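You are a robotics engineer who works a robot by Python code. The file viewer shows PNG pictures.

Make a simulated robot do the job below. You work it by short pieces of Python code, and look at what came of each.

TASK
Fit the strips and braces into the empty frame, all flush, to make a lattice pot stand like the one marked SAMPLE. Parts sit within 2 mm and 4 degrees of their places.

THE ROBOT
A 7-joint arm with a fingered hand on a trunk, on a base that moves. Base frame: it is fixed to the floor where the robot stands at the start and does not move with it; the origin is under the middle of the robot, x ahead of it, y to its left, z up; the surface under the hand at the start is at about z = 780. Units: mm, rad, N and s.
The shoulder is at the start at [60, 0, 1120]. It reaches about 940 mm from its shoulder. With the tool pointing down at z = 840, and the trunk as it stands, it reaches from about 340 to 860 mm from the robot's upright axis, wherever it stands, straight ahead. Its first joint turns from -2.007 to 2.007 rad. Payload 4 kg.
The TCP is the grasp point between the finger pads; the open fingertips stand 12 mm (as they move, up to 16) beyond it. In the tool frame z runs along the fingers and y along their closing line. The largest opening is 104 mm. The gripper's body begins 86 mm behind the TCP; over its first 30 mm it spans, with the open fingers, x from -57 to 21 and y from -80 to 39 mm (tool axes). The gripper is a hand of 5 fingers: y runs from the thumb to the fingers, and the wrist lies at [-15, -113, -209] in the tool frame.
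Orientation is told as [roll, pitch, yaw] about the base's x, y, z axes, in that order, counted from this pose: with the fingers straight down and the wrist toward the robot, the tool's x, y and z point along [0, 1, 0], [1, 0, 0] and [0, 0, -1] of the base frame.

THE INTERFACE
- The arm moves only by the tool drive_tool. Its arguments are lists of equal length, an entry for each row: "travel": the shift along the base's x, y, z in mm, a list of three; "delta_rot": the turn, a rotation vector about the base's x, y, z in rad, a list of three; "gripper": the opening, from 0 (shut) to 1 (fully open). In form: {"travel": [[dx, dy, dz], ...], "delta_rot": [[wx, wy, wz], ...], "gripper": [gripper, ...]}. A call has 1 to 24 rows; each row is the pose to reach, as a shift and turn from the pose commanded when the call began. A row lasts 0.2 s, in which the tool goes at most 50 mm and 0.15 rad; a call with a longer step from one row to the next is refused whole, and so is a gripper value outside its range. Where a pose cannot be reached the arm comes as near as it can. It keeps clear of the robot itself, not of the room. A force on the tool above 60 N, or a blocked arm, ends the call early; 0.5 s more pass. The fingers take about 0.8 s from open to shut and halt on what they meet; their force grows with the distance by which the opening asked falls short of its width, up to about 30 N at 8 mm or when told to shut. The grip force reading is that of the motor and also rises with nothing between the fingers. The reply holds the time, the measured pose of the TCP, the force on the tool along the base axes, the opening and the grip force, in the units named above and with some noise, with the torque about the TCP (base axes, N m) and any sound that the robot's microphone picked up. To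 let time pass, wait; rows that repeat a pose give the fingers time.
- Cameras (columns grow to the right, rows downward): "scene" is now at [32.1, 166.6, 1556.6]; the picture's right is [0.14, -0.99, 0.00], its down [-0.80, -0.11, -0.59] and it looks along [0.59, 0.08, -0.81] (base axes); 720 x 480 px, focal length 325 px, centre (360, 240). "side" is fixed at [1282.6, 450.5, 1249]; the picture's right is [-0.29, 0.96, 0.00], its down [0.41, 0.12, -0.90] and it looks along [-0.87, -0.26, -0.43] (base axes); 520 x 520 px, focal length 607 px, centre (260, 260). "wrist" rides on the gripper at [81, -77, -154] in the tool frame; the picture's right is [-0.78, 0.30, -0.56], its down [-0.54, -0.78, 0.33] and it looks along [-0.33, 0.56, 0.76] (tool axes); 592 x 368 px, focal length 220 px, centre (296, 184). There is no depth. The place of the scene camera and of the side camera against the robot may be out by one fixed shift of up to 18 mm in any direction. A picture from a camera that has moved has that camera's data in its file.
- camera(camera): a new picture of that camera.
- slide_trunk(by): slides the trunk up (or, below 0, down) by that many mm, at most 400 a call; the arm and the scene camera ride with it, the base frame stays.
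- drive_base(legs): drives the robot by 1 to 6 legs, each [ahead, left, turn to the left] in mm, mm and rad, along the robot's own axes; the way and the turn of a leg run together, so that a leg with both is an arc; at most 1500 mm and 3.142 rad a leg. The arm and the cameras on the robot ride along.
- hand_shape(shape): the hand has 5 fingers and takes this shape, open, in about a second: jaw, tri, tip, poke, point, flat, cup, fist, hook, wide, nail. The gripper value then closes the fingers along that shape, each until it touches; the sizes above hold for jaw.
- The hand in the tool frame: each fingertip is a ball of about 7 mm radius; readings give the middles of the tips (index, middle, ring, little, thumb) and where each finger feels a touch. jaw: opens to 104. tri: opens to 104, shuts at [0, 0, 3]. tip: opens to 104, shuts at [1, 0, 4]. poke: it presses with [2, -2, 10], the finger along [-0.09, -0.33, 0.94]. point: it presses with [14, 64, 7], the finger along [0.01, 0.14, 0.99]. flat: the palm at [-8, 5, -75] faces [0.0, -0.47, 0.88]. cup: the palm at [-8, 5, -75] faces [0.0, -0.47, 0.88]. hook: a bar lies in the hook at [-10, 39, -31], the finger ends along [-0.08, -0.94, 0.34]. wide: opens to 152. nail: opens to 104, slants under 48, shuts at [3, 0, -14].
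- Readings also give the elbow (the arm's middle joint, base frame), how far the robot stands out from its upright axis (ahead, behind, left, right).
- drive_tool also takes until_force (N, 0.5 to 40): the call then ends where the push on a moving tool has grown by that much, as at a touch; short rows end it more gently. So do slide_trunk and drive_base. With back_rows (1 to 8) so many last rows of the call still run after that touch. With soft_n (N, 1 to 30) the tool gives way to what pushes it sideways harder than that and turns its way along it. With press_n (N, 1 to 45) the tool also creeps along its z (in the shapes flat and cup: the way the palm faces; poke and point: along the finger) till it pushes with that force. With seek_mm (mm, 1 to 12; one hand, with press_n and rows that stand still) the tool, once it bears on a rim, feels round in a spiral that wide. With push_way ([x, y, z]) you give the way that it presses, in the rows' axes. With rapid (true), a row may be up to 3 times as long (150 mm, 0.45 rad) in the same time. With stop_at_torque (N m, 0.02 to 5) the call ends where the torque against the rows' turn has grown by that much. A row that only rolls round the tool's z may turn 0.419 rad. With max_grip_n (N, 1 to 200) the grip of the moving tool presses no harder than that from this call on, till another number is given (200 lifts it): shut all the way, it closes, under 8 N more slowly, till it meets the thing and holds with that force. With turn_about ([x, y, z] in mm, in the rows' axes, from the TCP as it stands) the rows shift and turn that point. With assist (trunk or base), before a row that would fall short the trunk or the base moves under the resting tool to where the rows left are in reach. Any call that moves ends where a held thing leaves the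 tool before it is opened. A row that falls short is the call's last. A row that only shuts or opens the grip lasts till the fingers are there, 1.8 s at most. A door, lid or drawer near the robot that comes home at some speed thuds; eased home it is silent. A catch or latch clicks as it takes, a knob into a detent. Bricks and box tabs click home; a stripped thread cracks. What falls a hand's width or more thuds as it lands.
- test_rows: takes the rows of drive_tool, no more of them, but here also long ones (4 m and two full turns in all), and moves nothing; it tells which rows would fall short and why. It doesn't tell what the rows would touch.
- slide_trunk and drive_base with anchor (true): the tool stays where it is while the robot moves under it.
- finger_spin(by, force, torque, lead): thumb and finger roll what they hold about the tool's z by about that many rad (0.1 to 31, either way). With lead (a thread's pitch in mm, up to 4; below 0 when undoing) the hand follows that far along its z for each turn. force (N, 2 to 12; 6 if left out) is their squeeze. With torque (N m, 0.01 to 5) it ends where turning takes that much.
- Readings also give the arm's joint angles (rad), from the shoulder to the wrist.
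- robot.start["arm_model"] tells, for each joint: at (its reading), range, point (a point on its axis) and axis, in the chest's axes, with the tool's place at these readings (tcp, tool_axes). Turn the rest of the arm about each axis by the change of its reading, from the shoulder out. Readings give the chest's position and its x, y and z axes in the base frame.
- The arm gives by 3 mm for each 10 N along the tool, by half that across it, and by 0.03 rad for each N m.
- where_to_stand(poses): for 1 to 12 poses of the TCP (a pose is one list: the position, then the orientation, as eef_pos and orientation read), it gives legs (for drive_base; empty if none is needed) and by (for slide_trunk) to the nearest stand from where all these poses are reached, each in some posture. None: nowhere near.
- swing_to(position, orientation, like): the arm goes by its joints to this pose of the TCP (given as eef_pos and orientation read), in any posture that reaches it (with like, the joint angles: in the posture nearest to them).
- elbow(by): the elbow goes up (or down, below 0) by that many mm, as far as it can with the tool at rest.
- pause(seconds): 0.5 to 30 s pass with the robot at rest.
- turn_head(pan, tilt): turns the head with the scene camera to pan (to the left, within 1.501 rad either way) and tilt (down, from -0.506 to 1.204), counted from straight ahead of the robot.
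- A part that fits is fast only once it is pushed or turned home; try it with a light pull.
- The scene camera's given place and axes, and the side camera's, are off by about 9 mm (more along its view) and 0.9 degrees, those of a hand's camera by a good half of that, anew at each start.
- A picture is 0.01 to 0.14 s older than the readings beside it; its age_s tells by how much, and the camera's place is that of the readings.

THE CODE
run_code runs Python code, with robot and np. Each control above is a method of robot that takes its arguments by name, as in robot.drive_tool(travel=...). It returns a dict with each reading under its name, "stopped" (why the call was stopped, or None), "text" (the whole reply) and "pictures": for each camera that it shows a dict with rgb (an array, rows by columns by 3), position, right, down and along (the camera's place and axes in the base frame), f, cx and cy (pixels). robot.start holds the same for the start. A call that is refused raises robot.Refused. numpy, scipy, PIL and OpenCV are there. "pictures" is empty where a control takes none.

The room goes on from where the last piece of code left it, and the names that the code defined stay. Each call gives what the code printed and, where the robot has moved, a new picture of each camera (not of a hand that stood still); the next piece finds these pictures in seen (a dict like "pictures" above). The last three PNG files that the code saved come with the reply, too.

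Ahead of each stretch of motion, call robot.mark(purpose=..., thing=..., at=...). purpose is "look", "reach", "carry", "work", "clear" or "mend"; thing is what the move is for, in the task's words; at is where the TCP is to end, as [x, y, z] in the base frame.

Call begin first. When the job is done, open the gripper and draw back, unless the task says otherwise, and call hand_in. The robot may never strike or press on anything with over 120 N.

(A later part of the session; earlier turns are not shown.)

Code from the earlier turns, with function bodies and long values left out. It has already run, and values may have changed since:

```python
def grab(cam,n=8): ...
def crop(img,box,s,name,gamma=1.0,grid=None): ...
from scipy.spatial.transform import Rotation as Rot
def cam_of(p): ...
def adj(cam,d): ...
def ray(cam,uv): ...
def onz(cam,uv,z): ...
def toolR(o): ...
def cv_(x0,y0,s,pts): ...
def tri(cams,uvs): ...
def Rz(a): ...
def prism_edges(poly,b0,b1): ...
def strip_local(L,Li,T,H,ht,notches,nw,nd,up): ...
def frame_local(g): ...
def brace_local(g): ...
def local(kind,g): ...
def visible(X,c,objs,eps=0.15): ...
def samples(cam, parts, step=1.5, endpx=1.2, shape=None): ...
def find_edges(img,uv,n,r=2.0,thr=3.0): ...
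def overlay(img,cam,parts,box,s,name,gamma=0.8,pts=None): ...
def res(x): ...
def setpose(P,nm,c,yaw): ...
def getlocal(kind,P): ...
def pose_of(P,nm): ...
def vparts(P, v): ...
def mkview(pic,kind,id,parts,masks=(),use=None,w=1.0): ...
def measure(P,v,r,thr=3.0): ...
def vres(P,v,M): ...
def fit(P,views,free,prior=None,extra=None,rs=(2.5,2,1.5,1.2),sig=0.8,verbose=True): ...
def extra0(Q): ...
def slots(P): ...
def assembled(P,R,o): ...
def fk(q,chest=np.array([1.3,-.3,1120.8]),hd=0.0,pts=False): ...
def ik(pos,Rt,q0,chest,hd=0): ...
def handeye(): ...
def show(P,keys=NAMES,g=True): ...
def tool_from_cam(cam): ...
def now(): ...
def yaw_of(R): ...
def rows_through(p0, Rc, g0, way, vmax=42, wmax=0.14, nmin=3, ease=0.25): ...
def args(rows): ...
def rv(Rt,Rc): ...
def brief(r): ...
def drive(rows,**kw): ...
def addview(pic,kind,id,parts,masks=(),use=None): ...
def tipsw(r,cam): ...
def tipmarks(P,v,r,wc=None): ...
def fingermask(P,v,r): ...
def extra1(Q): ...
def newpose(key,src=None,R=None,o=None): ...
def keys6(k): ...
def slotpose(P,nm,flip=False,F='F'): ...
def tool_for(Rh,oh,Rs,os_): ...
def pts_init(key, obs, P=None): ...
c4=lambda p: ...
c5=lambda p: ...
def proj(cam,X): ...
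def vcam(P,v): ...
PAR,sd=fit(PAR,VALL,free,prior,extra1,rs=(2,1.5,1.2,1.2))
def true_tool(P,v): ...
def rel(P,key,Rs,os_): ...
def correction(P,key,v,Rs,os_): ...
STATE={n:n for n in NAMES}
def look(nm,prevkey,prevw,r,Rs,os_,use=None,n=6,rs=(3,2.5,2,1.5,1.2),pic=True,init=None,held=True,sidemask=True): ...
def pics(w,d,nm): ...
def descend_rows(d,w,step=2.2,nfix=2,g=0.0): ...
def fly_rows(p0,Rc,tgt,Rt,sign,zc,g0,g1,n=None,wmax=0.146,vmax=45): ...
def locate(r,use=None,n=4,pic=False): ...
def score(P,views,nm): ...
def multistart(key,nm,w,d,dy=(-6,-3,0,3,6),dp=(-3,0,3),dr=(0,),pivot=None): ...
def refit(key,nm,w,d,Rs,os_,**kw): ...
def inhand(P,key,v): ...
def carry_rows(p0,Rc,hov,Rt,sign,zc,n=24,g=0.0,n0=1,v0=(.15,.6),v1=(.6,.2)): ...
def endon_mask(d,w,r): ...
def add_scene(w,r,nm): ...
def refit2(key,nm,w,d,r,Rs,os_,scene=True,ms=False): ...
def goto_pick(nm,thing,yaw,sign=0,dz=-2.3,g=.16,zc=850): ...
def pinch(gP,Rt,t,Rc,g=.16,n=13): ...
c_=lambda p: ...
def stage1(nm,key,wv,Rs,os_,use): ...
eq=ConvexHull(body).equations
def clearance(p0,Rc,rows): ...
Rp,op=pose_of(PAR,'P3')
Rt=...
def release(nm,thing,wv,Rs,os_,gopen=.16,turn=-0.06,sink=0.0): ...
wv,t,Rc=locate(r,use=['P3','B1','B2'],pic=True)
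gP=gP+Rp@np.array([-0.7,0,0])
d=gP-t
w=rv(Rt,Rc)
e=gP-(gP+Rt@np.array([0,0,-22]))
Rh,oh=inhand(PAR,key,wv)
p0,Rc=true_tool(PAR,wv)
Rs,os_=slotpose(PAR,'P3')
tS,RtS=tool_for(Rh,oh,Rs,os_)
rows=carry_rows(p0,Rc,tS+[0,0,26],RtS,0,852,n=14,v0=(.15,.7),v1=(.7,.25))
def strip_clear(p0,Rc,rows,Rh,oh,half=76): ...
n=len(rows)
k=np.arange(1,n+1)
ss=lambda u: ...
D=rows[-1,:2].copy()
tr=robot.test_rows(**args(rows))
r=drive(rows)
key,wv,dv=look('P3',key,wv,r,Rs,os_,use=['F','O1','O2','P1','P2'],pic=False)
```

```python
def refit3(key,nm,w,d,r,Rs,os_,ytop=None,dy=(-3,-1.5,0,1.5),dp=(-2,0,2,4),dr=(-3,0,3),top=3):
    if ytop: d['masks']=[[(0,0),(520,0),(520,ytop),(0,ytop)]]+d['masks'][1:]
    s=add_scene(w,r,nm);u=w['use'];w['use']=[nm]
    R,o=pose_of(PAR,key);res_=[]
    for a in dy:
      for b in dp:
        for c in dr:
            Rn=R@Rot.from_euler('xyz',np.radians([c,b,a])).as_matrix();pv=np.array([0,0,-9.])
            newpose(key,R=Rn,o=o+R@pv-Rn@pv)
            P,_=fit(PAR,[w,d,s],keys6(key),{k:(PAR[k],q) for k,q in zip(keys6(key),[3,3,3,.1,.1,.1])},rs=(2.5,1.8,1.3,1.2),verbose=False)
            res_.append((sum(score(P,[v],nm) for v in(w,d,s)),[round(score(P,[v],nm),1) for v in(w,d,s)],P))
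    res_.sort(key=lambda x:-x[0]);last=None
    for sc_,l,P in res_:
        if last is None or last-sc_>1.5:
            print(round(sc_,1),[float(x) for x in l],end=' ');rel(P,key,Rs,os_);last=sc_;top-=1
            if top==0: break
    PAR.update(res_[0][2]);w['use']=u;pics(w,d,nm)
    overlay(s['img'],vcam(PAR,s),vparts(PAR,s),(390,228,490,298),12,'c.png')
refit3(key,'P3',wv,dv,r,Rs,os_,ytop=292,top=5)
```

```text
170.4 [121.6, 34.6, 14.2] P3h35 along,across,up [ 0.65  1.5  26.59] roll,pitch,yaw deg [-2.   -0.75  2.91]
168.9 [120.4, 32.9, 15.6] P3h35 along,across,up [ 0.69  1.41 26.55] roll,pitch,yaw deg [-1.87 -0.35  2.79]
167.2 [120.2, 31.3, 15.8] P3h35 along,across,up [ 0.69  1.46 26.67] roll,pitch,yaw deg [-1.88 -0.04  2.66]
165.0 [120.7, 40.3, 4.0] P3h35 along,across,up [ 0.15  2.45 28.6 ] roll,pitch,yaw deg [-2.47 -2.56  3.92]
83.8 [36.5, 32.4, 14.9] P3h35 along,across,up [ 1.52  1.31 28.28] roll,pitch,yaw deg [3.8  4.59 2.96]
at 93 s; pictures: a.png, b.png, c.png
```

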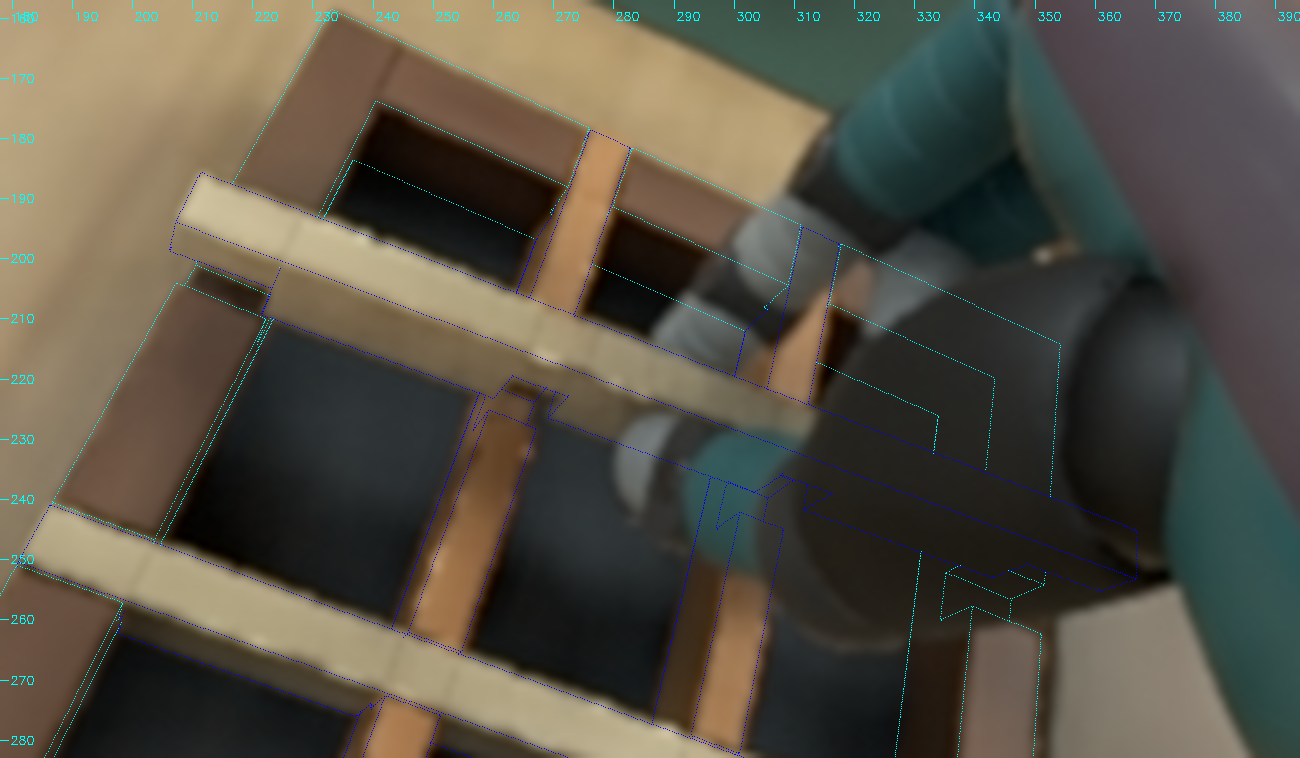

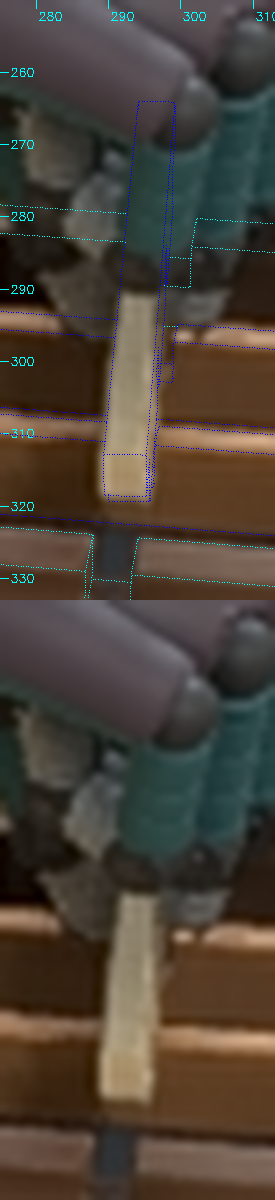

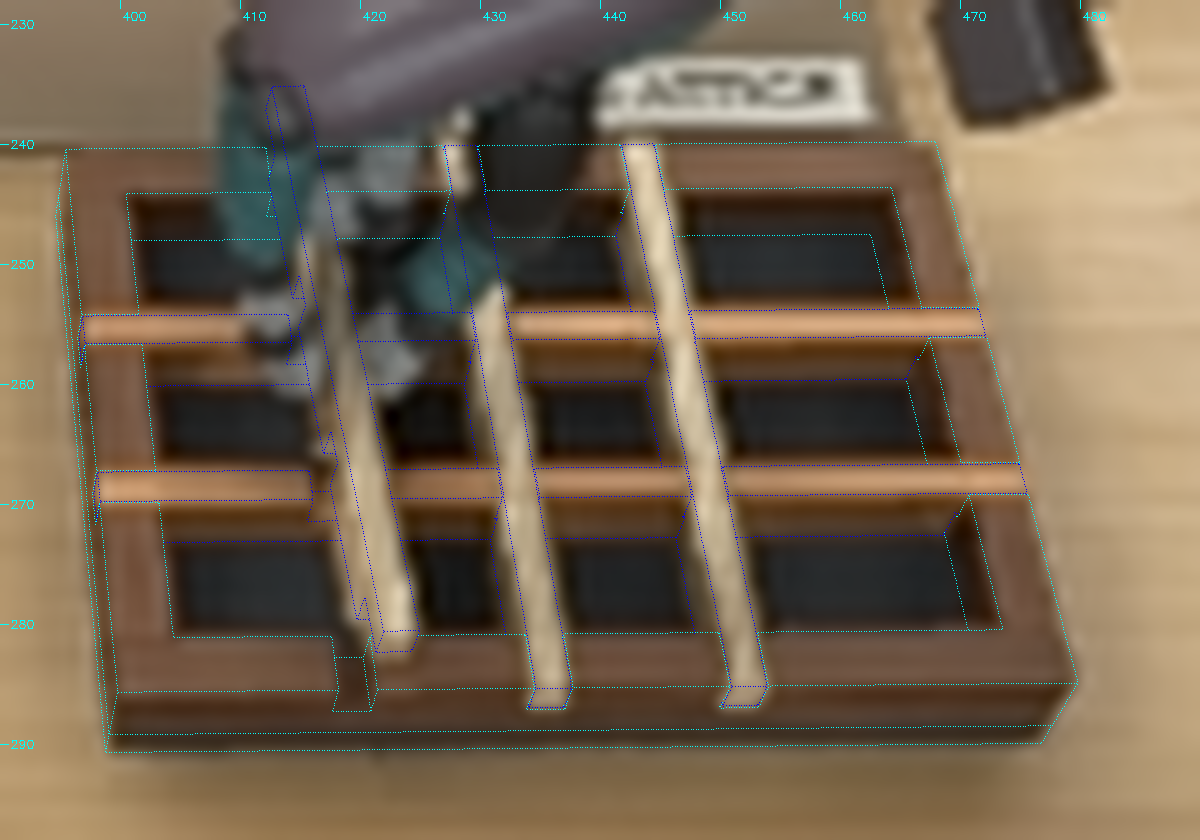

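```python
d,w=correction(PAR,key,wv,Rs,os_+Rs@np.array([0.1,0,0])+[0,0,12.3]);print(d,np.degrees(w))
rows=[np.r_[d[0]*s,d[1]*s,-z,w*s,0] for z,s in [(1.5,.7),(3.5,1),(5.5,1),(7.5,1),(9.7,1),(12,1),(-d[2],1)]]
r=drive(rows,until_force=2.5)
key,wv,dv=look('P3',key,wv,r,Rs,os_,use=['F','O1','O2','P1','P2'],pic=False)
dv['masks']=endon_mask(dv,wv,r)
refit3(key,'P3',wv,dv,r,Rs,os_,ytop=300,dy=(-1.5,0,1.5),dp=(-2,0,2),dr=(-3,0,3),top=4)
```

```text
[  0.407   1.368 -14.264] [-1.87  -1.023 -2.907]
{'stopped': None, 'time_s': 95.3, 'eef_pos': [514.3, 268.6, 816.0], 'orientation': [0.196, -0.042, 1.613], 'wrist_force': [-0.4, 0.0, -1.3], 'ft_torque': [-0.02, 0.01, 0.02], 'gripper_width': 1.6, 'grip_force': 4.9}
['fingertips: [[1.3, 8.6, 4.9], [-7.6, -2.7, -56.8], [-25.6, -4.6, -64.3], [-37.2, -5.1, -68.4], [0.8, -9.2, 2.4]]', 'touch: [[0.7, 3.8, 5.2], -, -, -, [-0.2, -4.2, 3.9]]', 'joint angles: [0.737, 1.641, 1.309, 1.306, -0.826, 1.176, -1.23]', 'elbow: [292.0, -35.5, 1108.7]', "joints allow a turn about the tool's z of: [4.712, -1.92]"]
tool [515.168 270.07  815.535] [11.115 -2.449 92.394]
predicted P3h36 along,across,up [-0.63 -0.37 11.26] roll,pitch,yaw deg [-0.24  0.03  0.18]
n 2155 mad 0.284 prior chi2 4.1
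measured P3h36 along,across,up [-0.5   0.18 12.55] roll,pitch,yaw deg [-0.49 -1.25 -0.79]
sd [0.36  0.48  1.045 0.476 0.651 0.905] viewcorr [-1.574  0.408 -1.606  0.003 -0.001 -0.001]
173.7 [123.9, 35.7, 14.1] P3h36 along,across,up [-0.22 -0.48 11.25] roll,pitch,yaw deg [-0.01 -0.21 -1.34]
82.7 [45.0, 22.9, 14.8] P3h36 along,across,up [ 0.46 -0.86 12.37] roll,pitch,yaw deg [-2.49  4.54 -0.61]
at 95 s; pictures: scene, wrist, side, a.png, b.png, c.png
```

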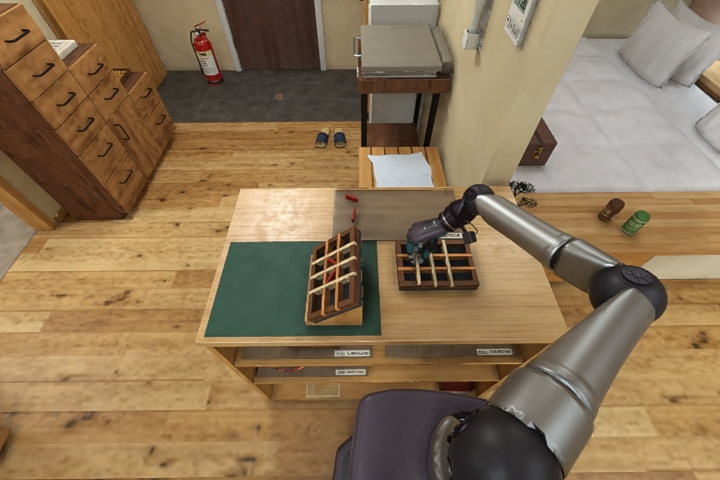

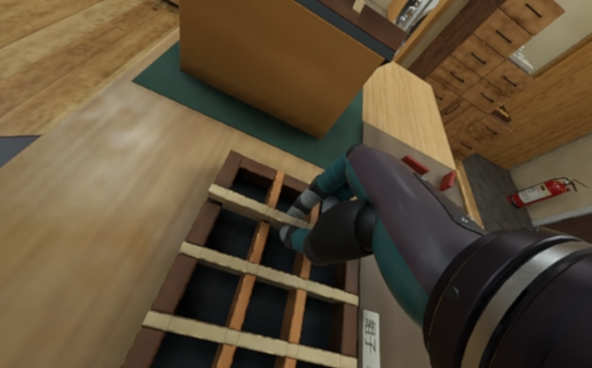

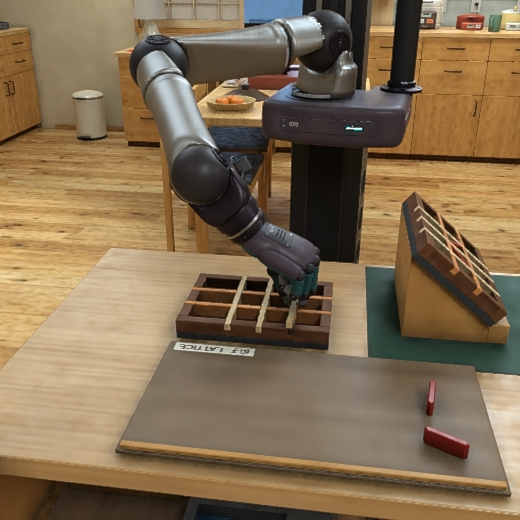

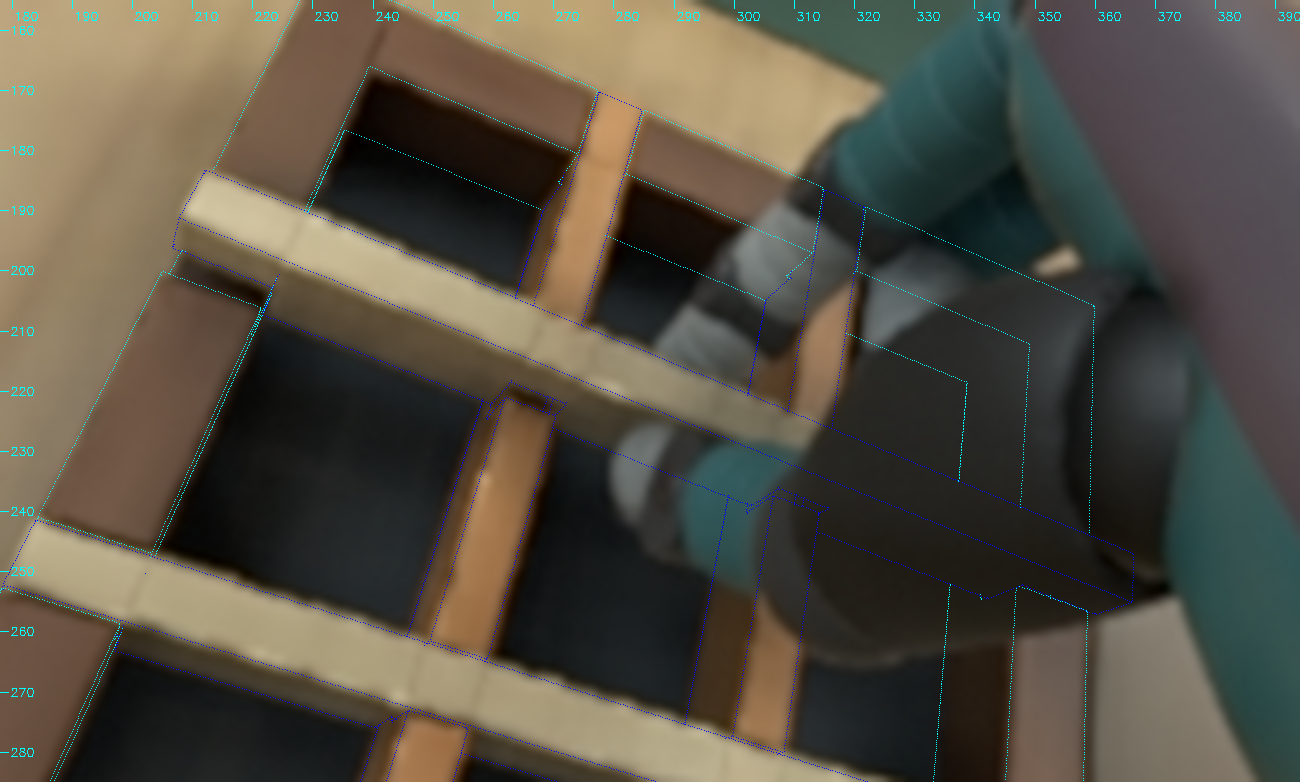

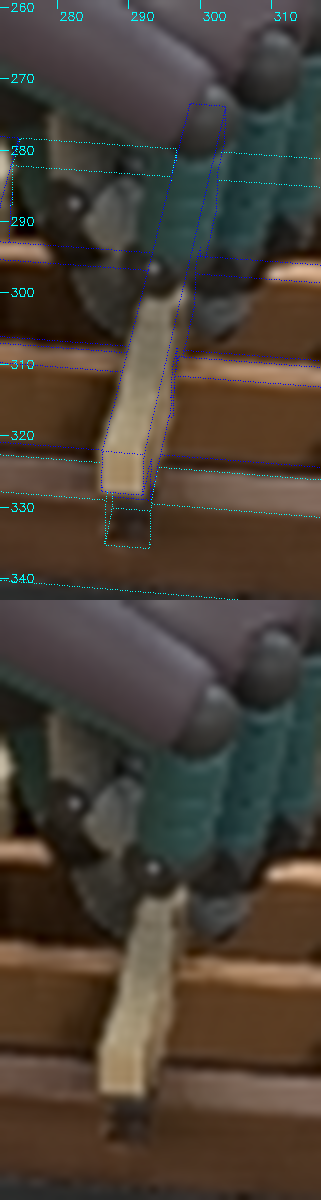

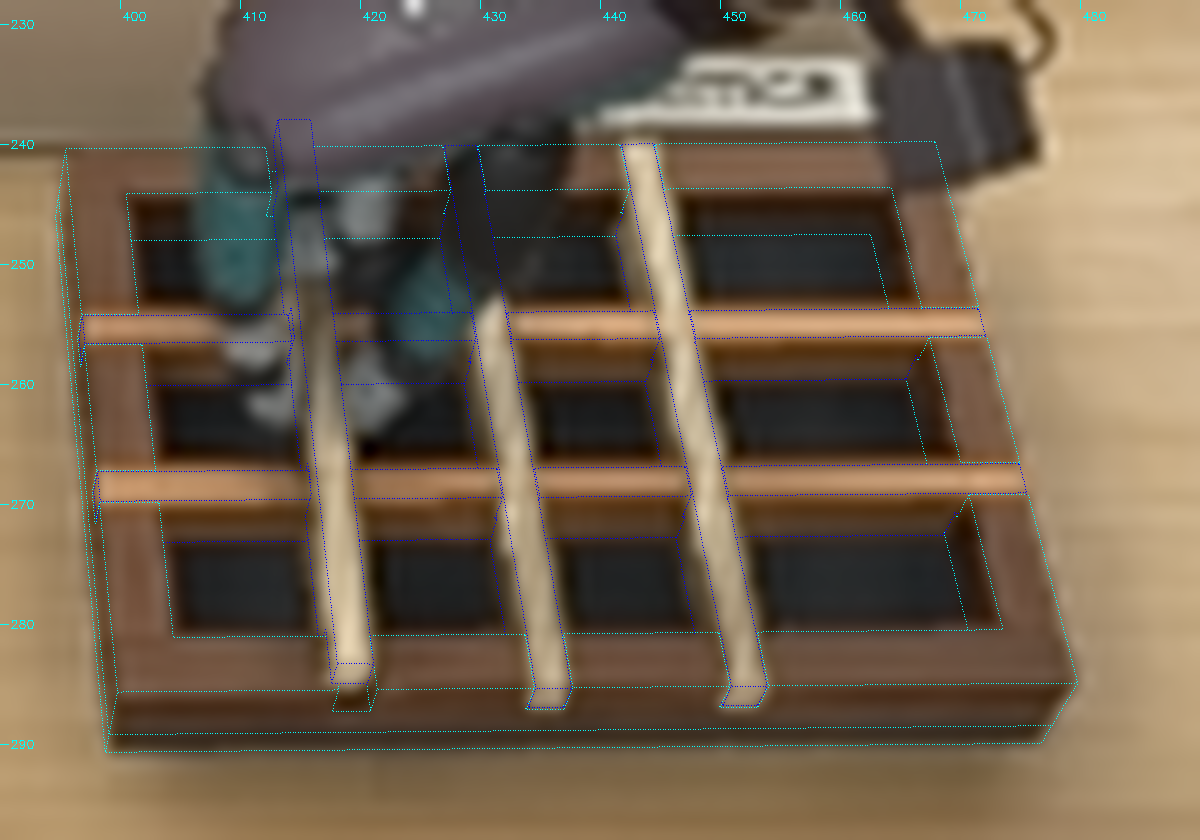

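```python
dd=Rs@np.array([0.2,0.4,0])
rows=[np.r_[dd[0],dd[1],-z,Rs@np.radians([0,0.2,y]),0] for z,y in [(0,1.2),(1,1.4),(2.2,1.65),(3.5,1.8),(5.2,1.6),(7.3,1.5),(9.5,1.5),(11.8,1.5)]]
r=drive(rows,until_force=2.5)
key,wv,dv=look('P3',key,wv,r,Rs,os_,use=['F','O1','O2','P1','P2'],pic=False)
dv['masks']=endon_mask(dv,wv,r)
refit3(key,'P3',wv,dv,r,Rs,os_,ytop=307,dy=(-1.5,0,1.5),dp=(-2,0,2),dr=(0,),top=3)
```

```text
{'stopped': "stopped in row 8: the force on the tool changed by as much as was asked; the commanded pose now lies on the row's line, as far along as the tool got", 'time_s': 97.5, 'eef_pos': [513.3, 268.6, 809.5], 'orientation': [0.189, -0.044, 1.643], 'wrist_force': [-0.4, -0.4, 0.3], 'ft_torque': [0.0, -0.01, -0.01], 'gripper_width': 2.1, 'grip_force': 5.2}
['fingertips: [[1.3, 8.6, 4.9], [-7.6, -2.7, -56.8], [-25.6, -4.6, -64.3], [-37.2, -5.1, -68.4], [0.0, -9.4, 3.2]]', 'touch: [[0.4, 4.6, 4.0], -, -, -, [-0.2, -3.7, 4.0]]', 'joint angles: [0.73, 1.649, 1.302, 1.292, -0.827, 1.183, -1.264]', 'elbow: [294.4, -31.9, 1104.3]', "joints allow a turn about the tool's z of: [4.712, -1.92]", "stopped in row 8: the force on the tool changed by as much as was asked; the commanded pose now lies on the row's line, as far along as the tool got"]
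tool [513.843 269.965 810.116] [10.743 -2.554 94.096]
predicted P3h37 along,across,up [-0.   -0.24  5.1 ] roll,pitch,yaw deg [0.01 0.16 0.21]
n 2117 mad 0.297 prior chi2 1.8
measured P3h37 along,across,up [-0.75  0.9   7.22] roll,pitch,yaw deg [-0.52 -3.42  1.29]
sd [0.362 0.492 1.076 0.502 0.654 0.932] viewcorr [-0.89   0.948 -0.878  0.001 -0.001  0.001]
156.8 [114.0, 29.9, 12.9] P3h37 along,across,up [-0.42 -0.03  5.31] roll,pitch,yaw deg [ 0.15 -1.89  0.44]
at 97 s; pictures: scene, wrist, side, a.png, b.png, c.png
```

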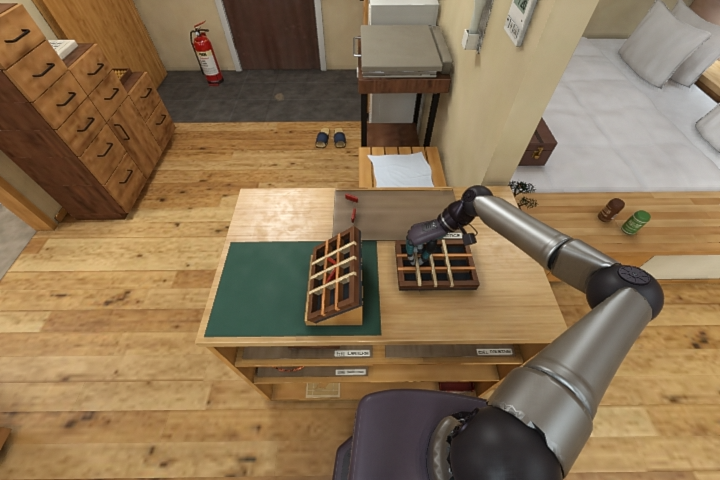

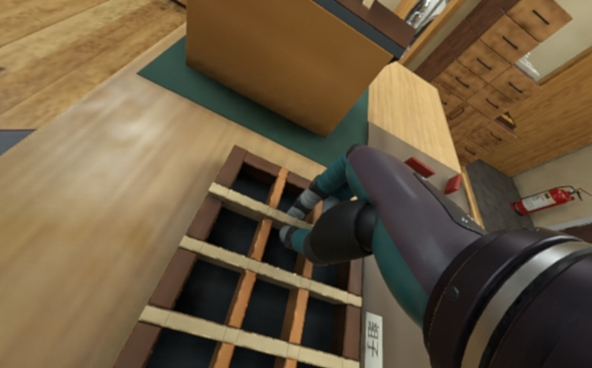

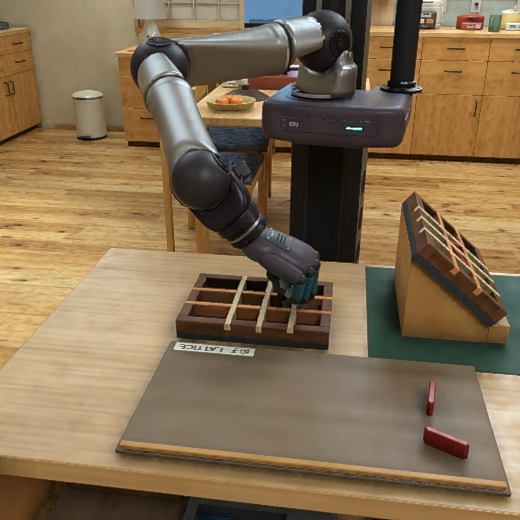

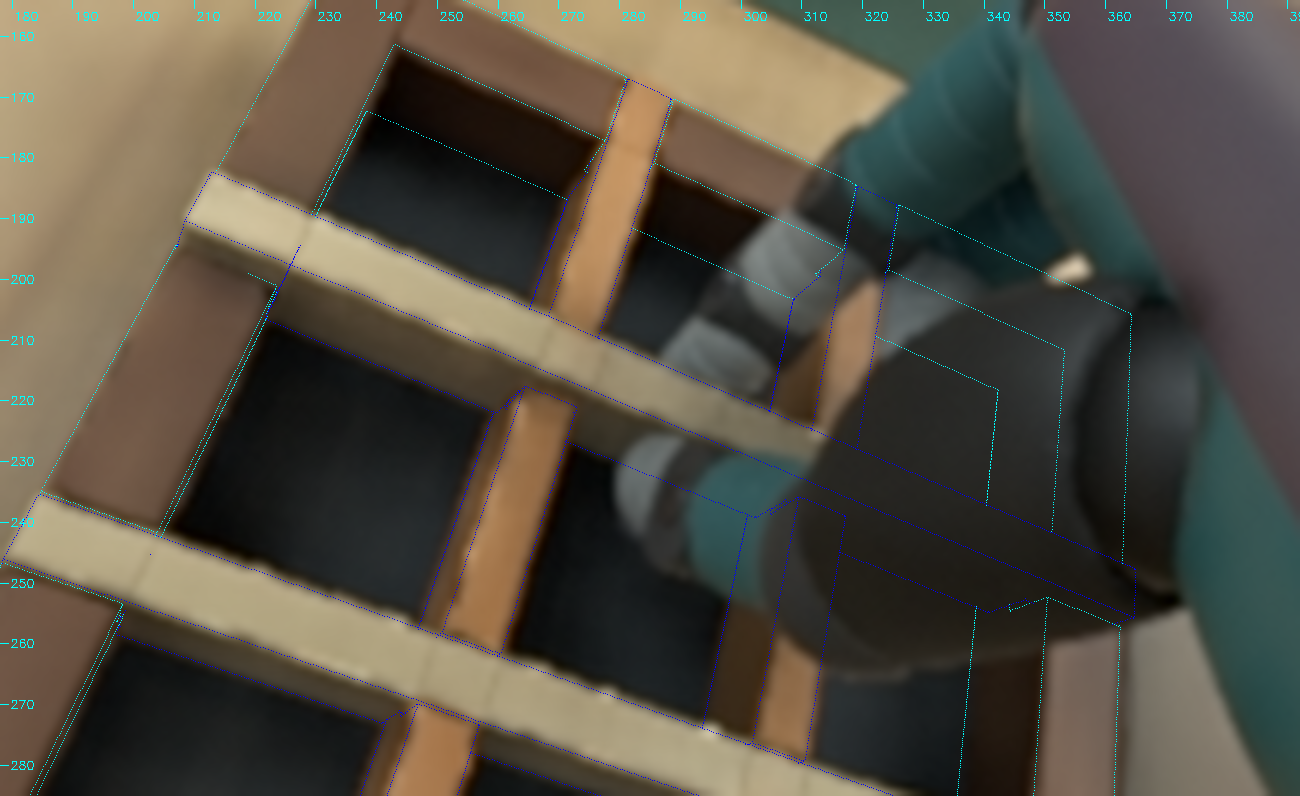

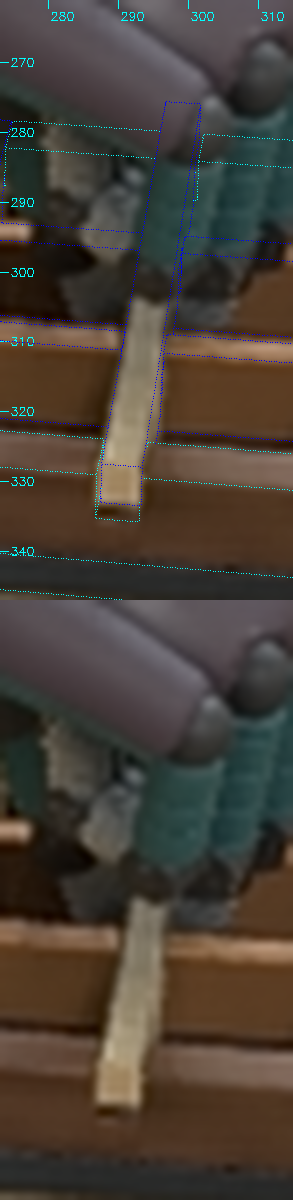

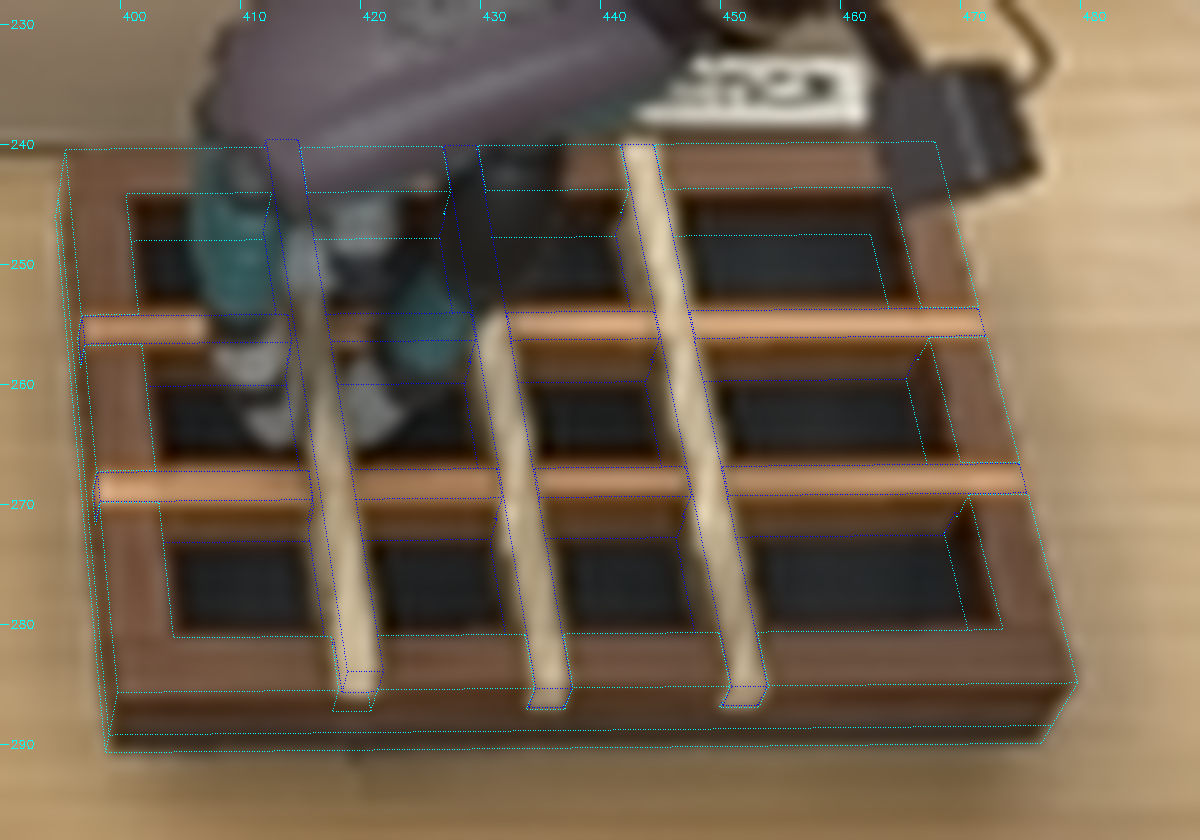

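```python
dd=Rs@np.array([0.35,0.0,0]);w=Rs@np.radians([0,1.6,-0.3])
rows=[np.r_[dd[0],dd[1],-z,w*s,0] for z,s in [(0.3,.7),(1.3,1),(2.6,1),(4.0,1),(5.4,1)]]
r=drive(rows,until_force=3.5)
key,wv,dv=look('P3',key,wv,r,Rs,os_,use=['F','O1','O2','P1','P2'],pic=False)
dv['masks']=endon_mask(dv,wv,r)
refit3(key,'P3',wv,dv,r,Rs,os_,ytop=307,dy=(-1.5,0,1.5),dp=(-2,0,2),dr=(0,),top=3)
```

```text
{'stopped': None, 'time_s': 98.9, 'eef_pos': [513.9, 268.1, 805.2], 'orientation': [0.165, -0.046, 1.634], 'wrist_force': [1.0, -1.4, 0.6], 'ft_torque': [0.02, 0.02, 0.0], 'gripper_width': 2.1, 'grip_force': 4.7}
['fingertips: [[0.2, 7.8, 3.8], [-7.6, -2.7, -56.8], [-25.6, -4.6, -64.3], [-37.2, -5.1, -68.4], [0.0, -9.4, 3.2]]', 'touch: [[0.9, 4.1, 3.8], -, -, -, [0.1, -3.6, 3.8]]', 'joint angles: [0.745, 1.655, 1.295, 1.318, -0.84, 1.145, -1.267]', 'elbow: [289.4, -34.6, 1103.9]', "joints allow a turn about the tool's z of: [4.887, -1.92]"]
tool [514.274 270.021 805.823] [ 9.318 -2.617 93.562]
predicted P3h38 along,across,up [ 0.14 -0.27  0.42] roll,pitch,yaw deg [ 0.17 -0.64 -0.15]
n 2179 mad 0.256 prior chi2 2.9
measured P3h38 along,across,up [0.13 0.09 1.08] roll,pitch,yaw deg [ 0.12 -1.21  0.61]
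sd [0.34  0.526 1.18  0.591 0.697 1.051] viewcorr [-1.258  0.867 -0.593  0.002 -0.003  0.003]
147.2 [109.2, 23.9, 14.1] P3h38 along,across,up [ 0.26 -0.25  0.36] roll,pitch,yaw deg [ 0.37 -0.53  0.22]
at 99 s; pictures: scene, wrist, side, a.png, b.png, c.png
```

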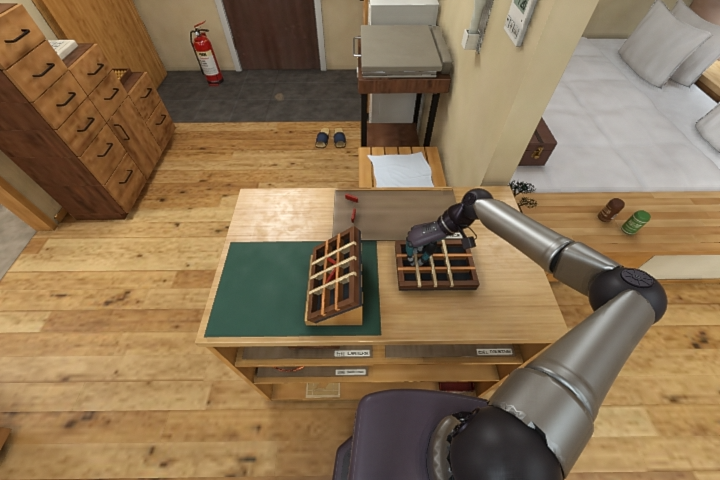

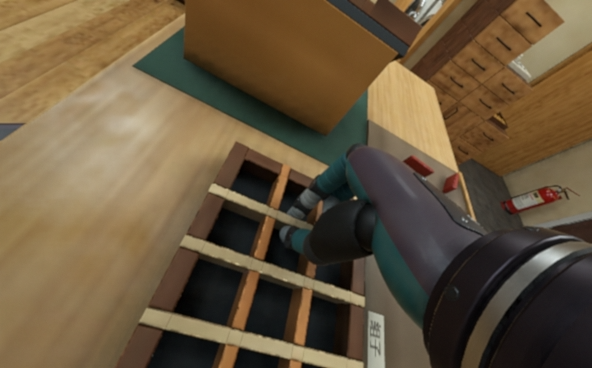

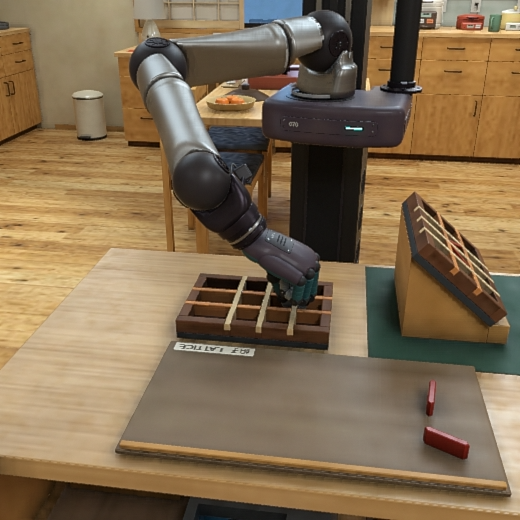

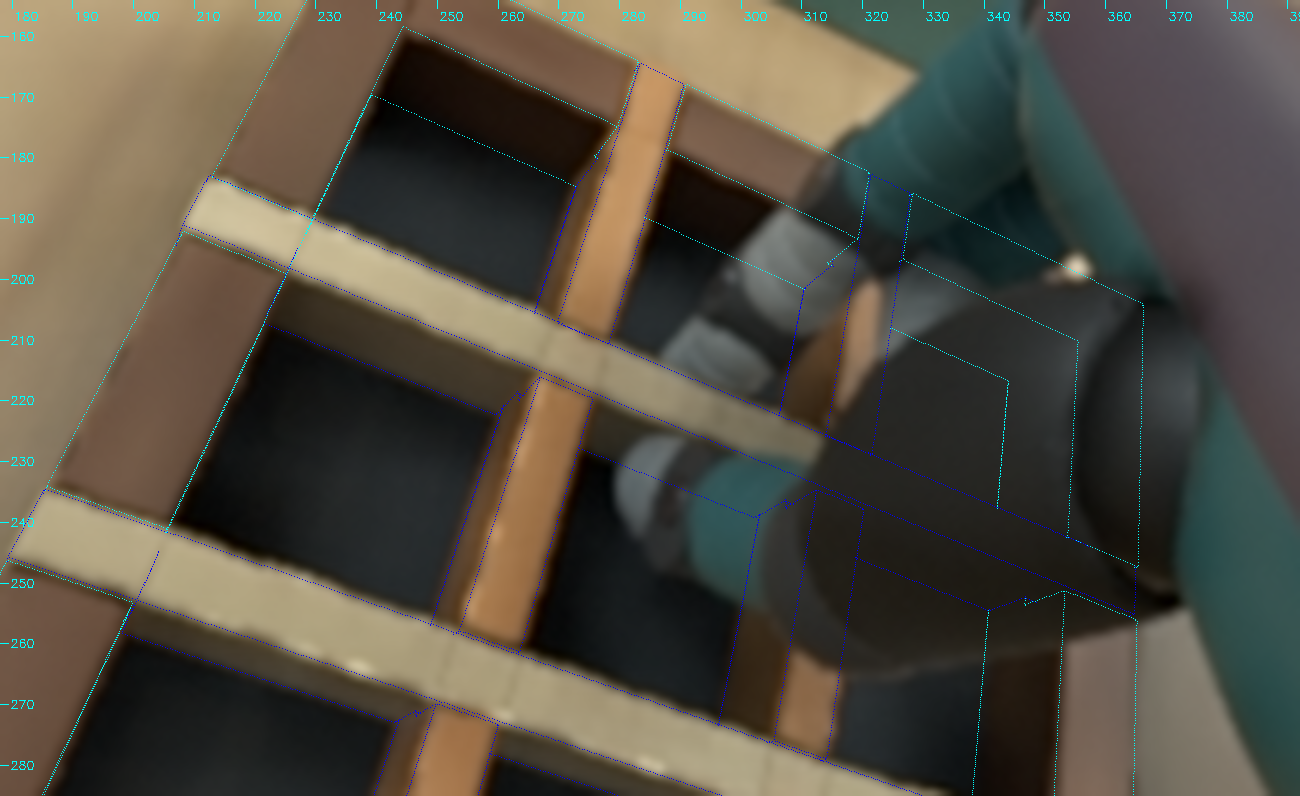

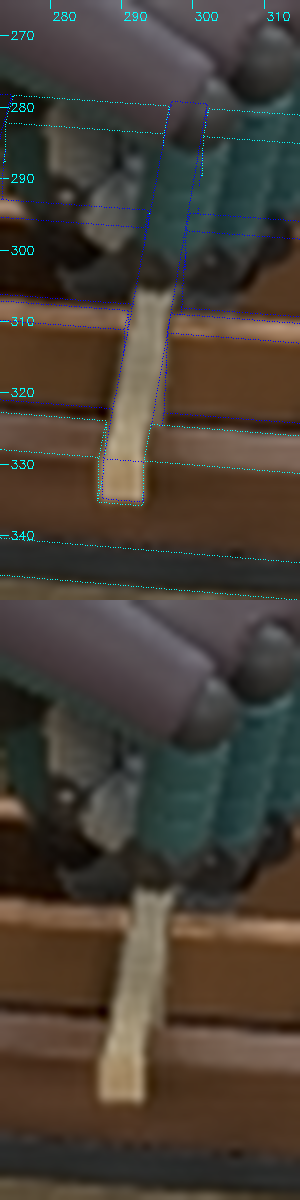

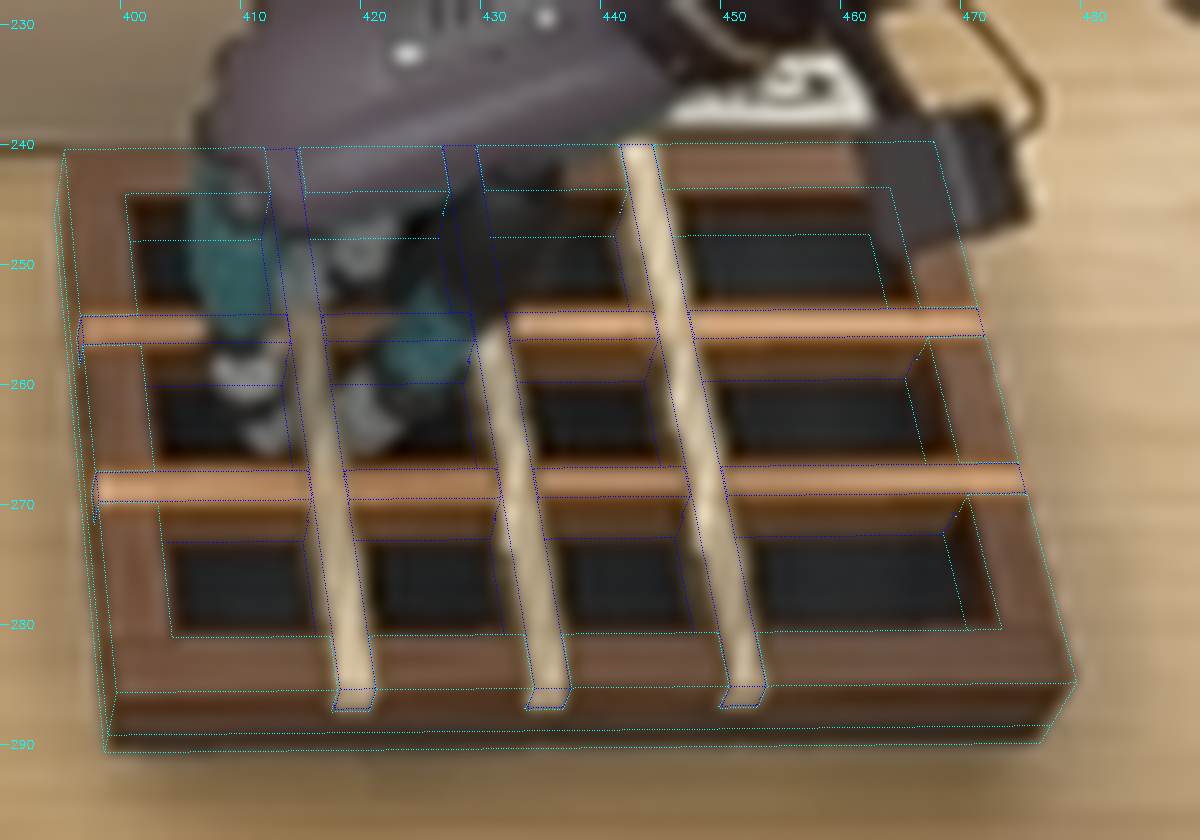

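```python
newpose('P3s',R=Rs,o=os_);STATE['P3']='P3s'
t,Rc=true_tool(PAR,wv)
robot.mark(purpose="clear",thing="third pale strip",at=(t+[5,2,32]).round(1).tolist())
r=drive([np.r_[0,0,-.4,0,0,0,.14],np.r_[0,0,.6,0,0,0,.15],np.r_[1.5,0,14,0,0,0,.15],np.r_[5,2,32,0,0,0,.16]])
Rp,op=pose_of(PAR,'B1');Rt=toolR([0,np.radians(-4.5),PAR['B1.yaw']+np.pi/2])
gP=op+Rt@np.array([-0.3,0.0,0])+[0,0,-3.8];hov=gP+[0,0,22]
p0,Rc=now();rows=fly_rows(p0,Rc,hov,Rt,0,852,.16,.16,n=10)
print(clearance(p0,Rc,rows))
tr=robot.test_rows(**args(rows));print(tr['text']);assert 'every row is in reach' in tr['text'] and clearance(p0,Rc,rows).min()>20
robot.mark(purpose="reach",thing="first brace",at=gP.round(1).tolist())
r=drive(rows);print('wanted',hov)
wv,t,Rc=locate(r,use=['B1','B2','F','P3'],pic=True,n=6)
SB={c:grab(c,8) for c in['side']}
dB=addview(SB['side'],'side','dB',STATE)
overlay(dB['img'],vcam(PAR,dB),vparts(PAR,dB),(168,265,342,355),8,'b.png')
crop(wv['img'],(220,160,340,275),9,'c.png',0.8,10)
```

```text
{'stopped': None, 'time_s': 100.9, 'eef_pos': [518.8, 270.6, 836.5], 'orientation': [0.165, -0.046, 1.634], 'wrist_force': [-0.3, 0.2, -0.1], 'ft_torque': [-0.01, -0.03, -0.02], 'gripper_width': 16.7, 'grip_force': 0.0}
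['fingertips: [[1.5, 15.1, 3.8], [-8.7, -4.1, -47.1], [-25.0, -6.6, -56.3], [-35.9, -8.3, -61.8], [0.2, -15.2, 3.1]]', 'joint angles: [0.742, 1.6, 1.319, 1.326, -0.805, 1.173, -1.241]', 'elbow: [289.7, -35.9, 1123.6]', "joints allow a turn about the tool's z of: [4.712, -1.92]"]
tool [518.72  271.456 837.58 ] [ 9.369 -2.688 93.494]
10 rows; max turn 0.022 max step 40.5
[116. 101.  79.  53.  62.  87. 105.  90.  76.  68.]
every row is in reach
fingertips at the last pose, as now bent (base frame): [[670.0, 487.0, 822.0], [680.0, 464.0, 872.0], [696.0, 460.0, 881.0], [706.0, 458.0, 887.0], [671.0, 456.0, 821.0]]
{'stopped': None, 'time_s': 104.0, 'eef_pos': [669.9, 471.6, 824.4], 'orientation': [0.002, -0.07, 1.55], 'wrist_force': [-0.5, -0.4, 0.0], 'ft_torque': [-0.02, 0.02, 0.01], 'gripper_width': 16.7, 'grip_force': 0.1}
['fingertips: [[1.5, 15.1, 3.8], [-8.7, -4.1, -47.1], [-25.0, -6.6, -56.3], [-35.9, -8.3, -61.8], [0.2, -15.2, 3.1]]', 'joint angles: [0.07, 1.658, 1.354, 0.581, -0.74, 1.082, -1.288]', 'elbow: [379.3, 173.2, 1095.1]', "joints allow a turn about the tool's z of: [2.793, -0.175]"]
tool [670.042 472.539 826.577] [-0.132 -3.949 88.822]
wanted [671.206 472.391 826.378]
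n 52 mad 0.323 prior chi2 0.4
viewcorr [-0.509  0.074  0.017  0.    -0.001  0.   ] true tool [669.558 472.344 826.155] [-0.083 -3.938 88.82 ]
at 104 s; pictures: scene, wrist, side, a.png, b.png, c.png
```

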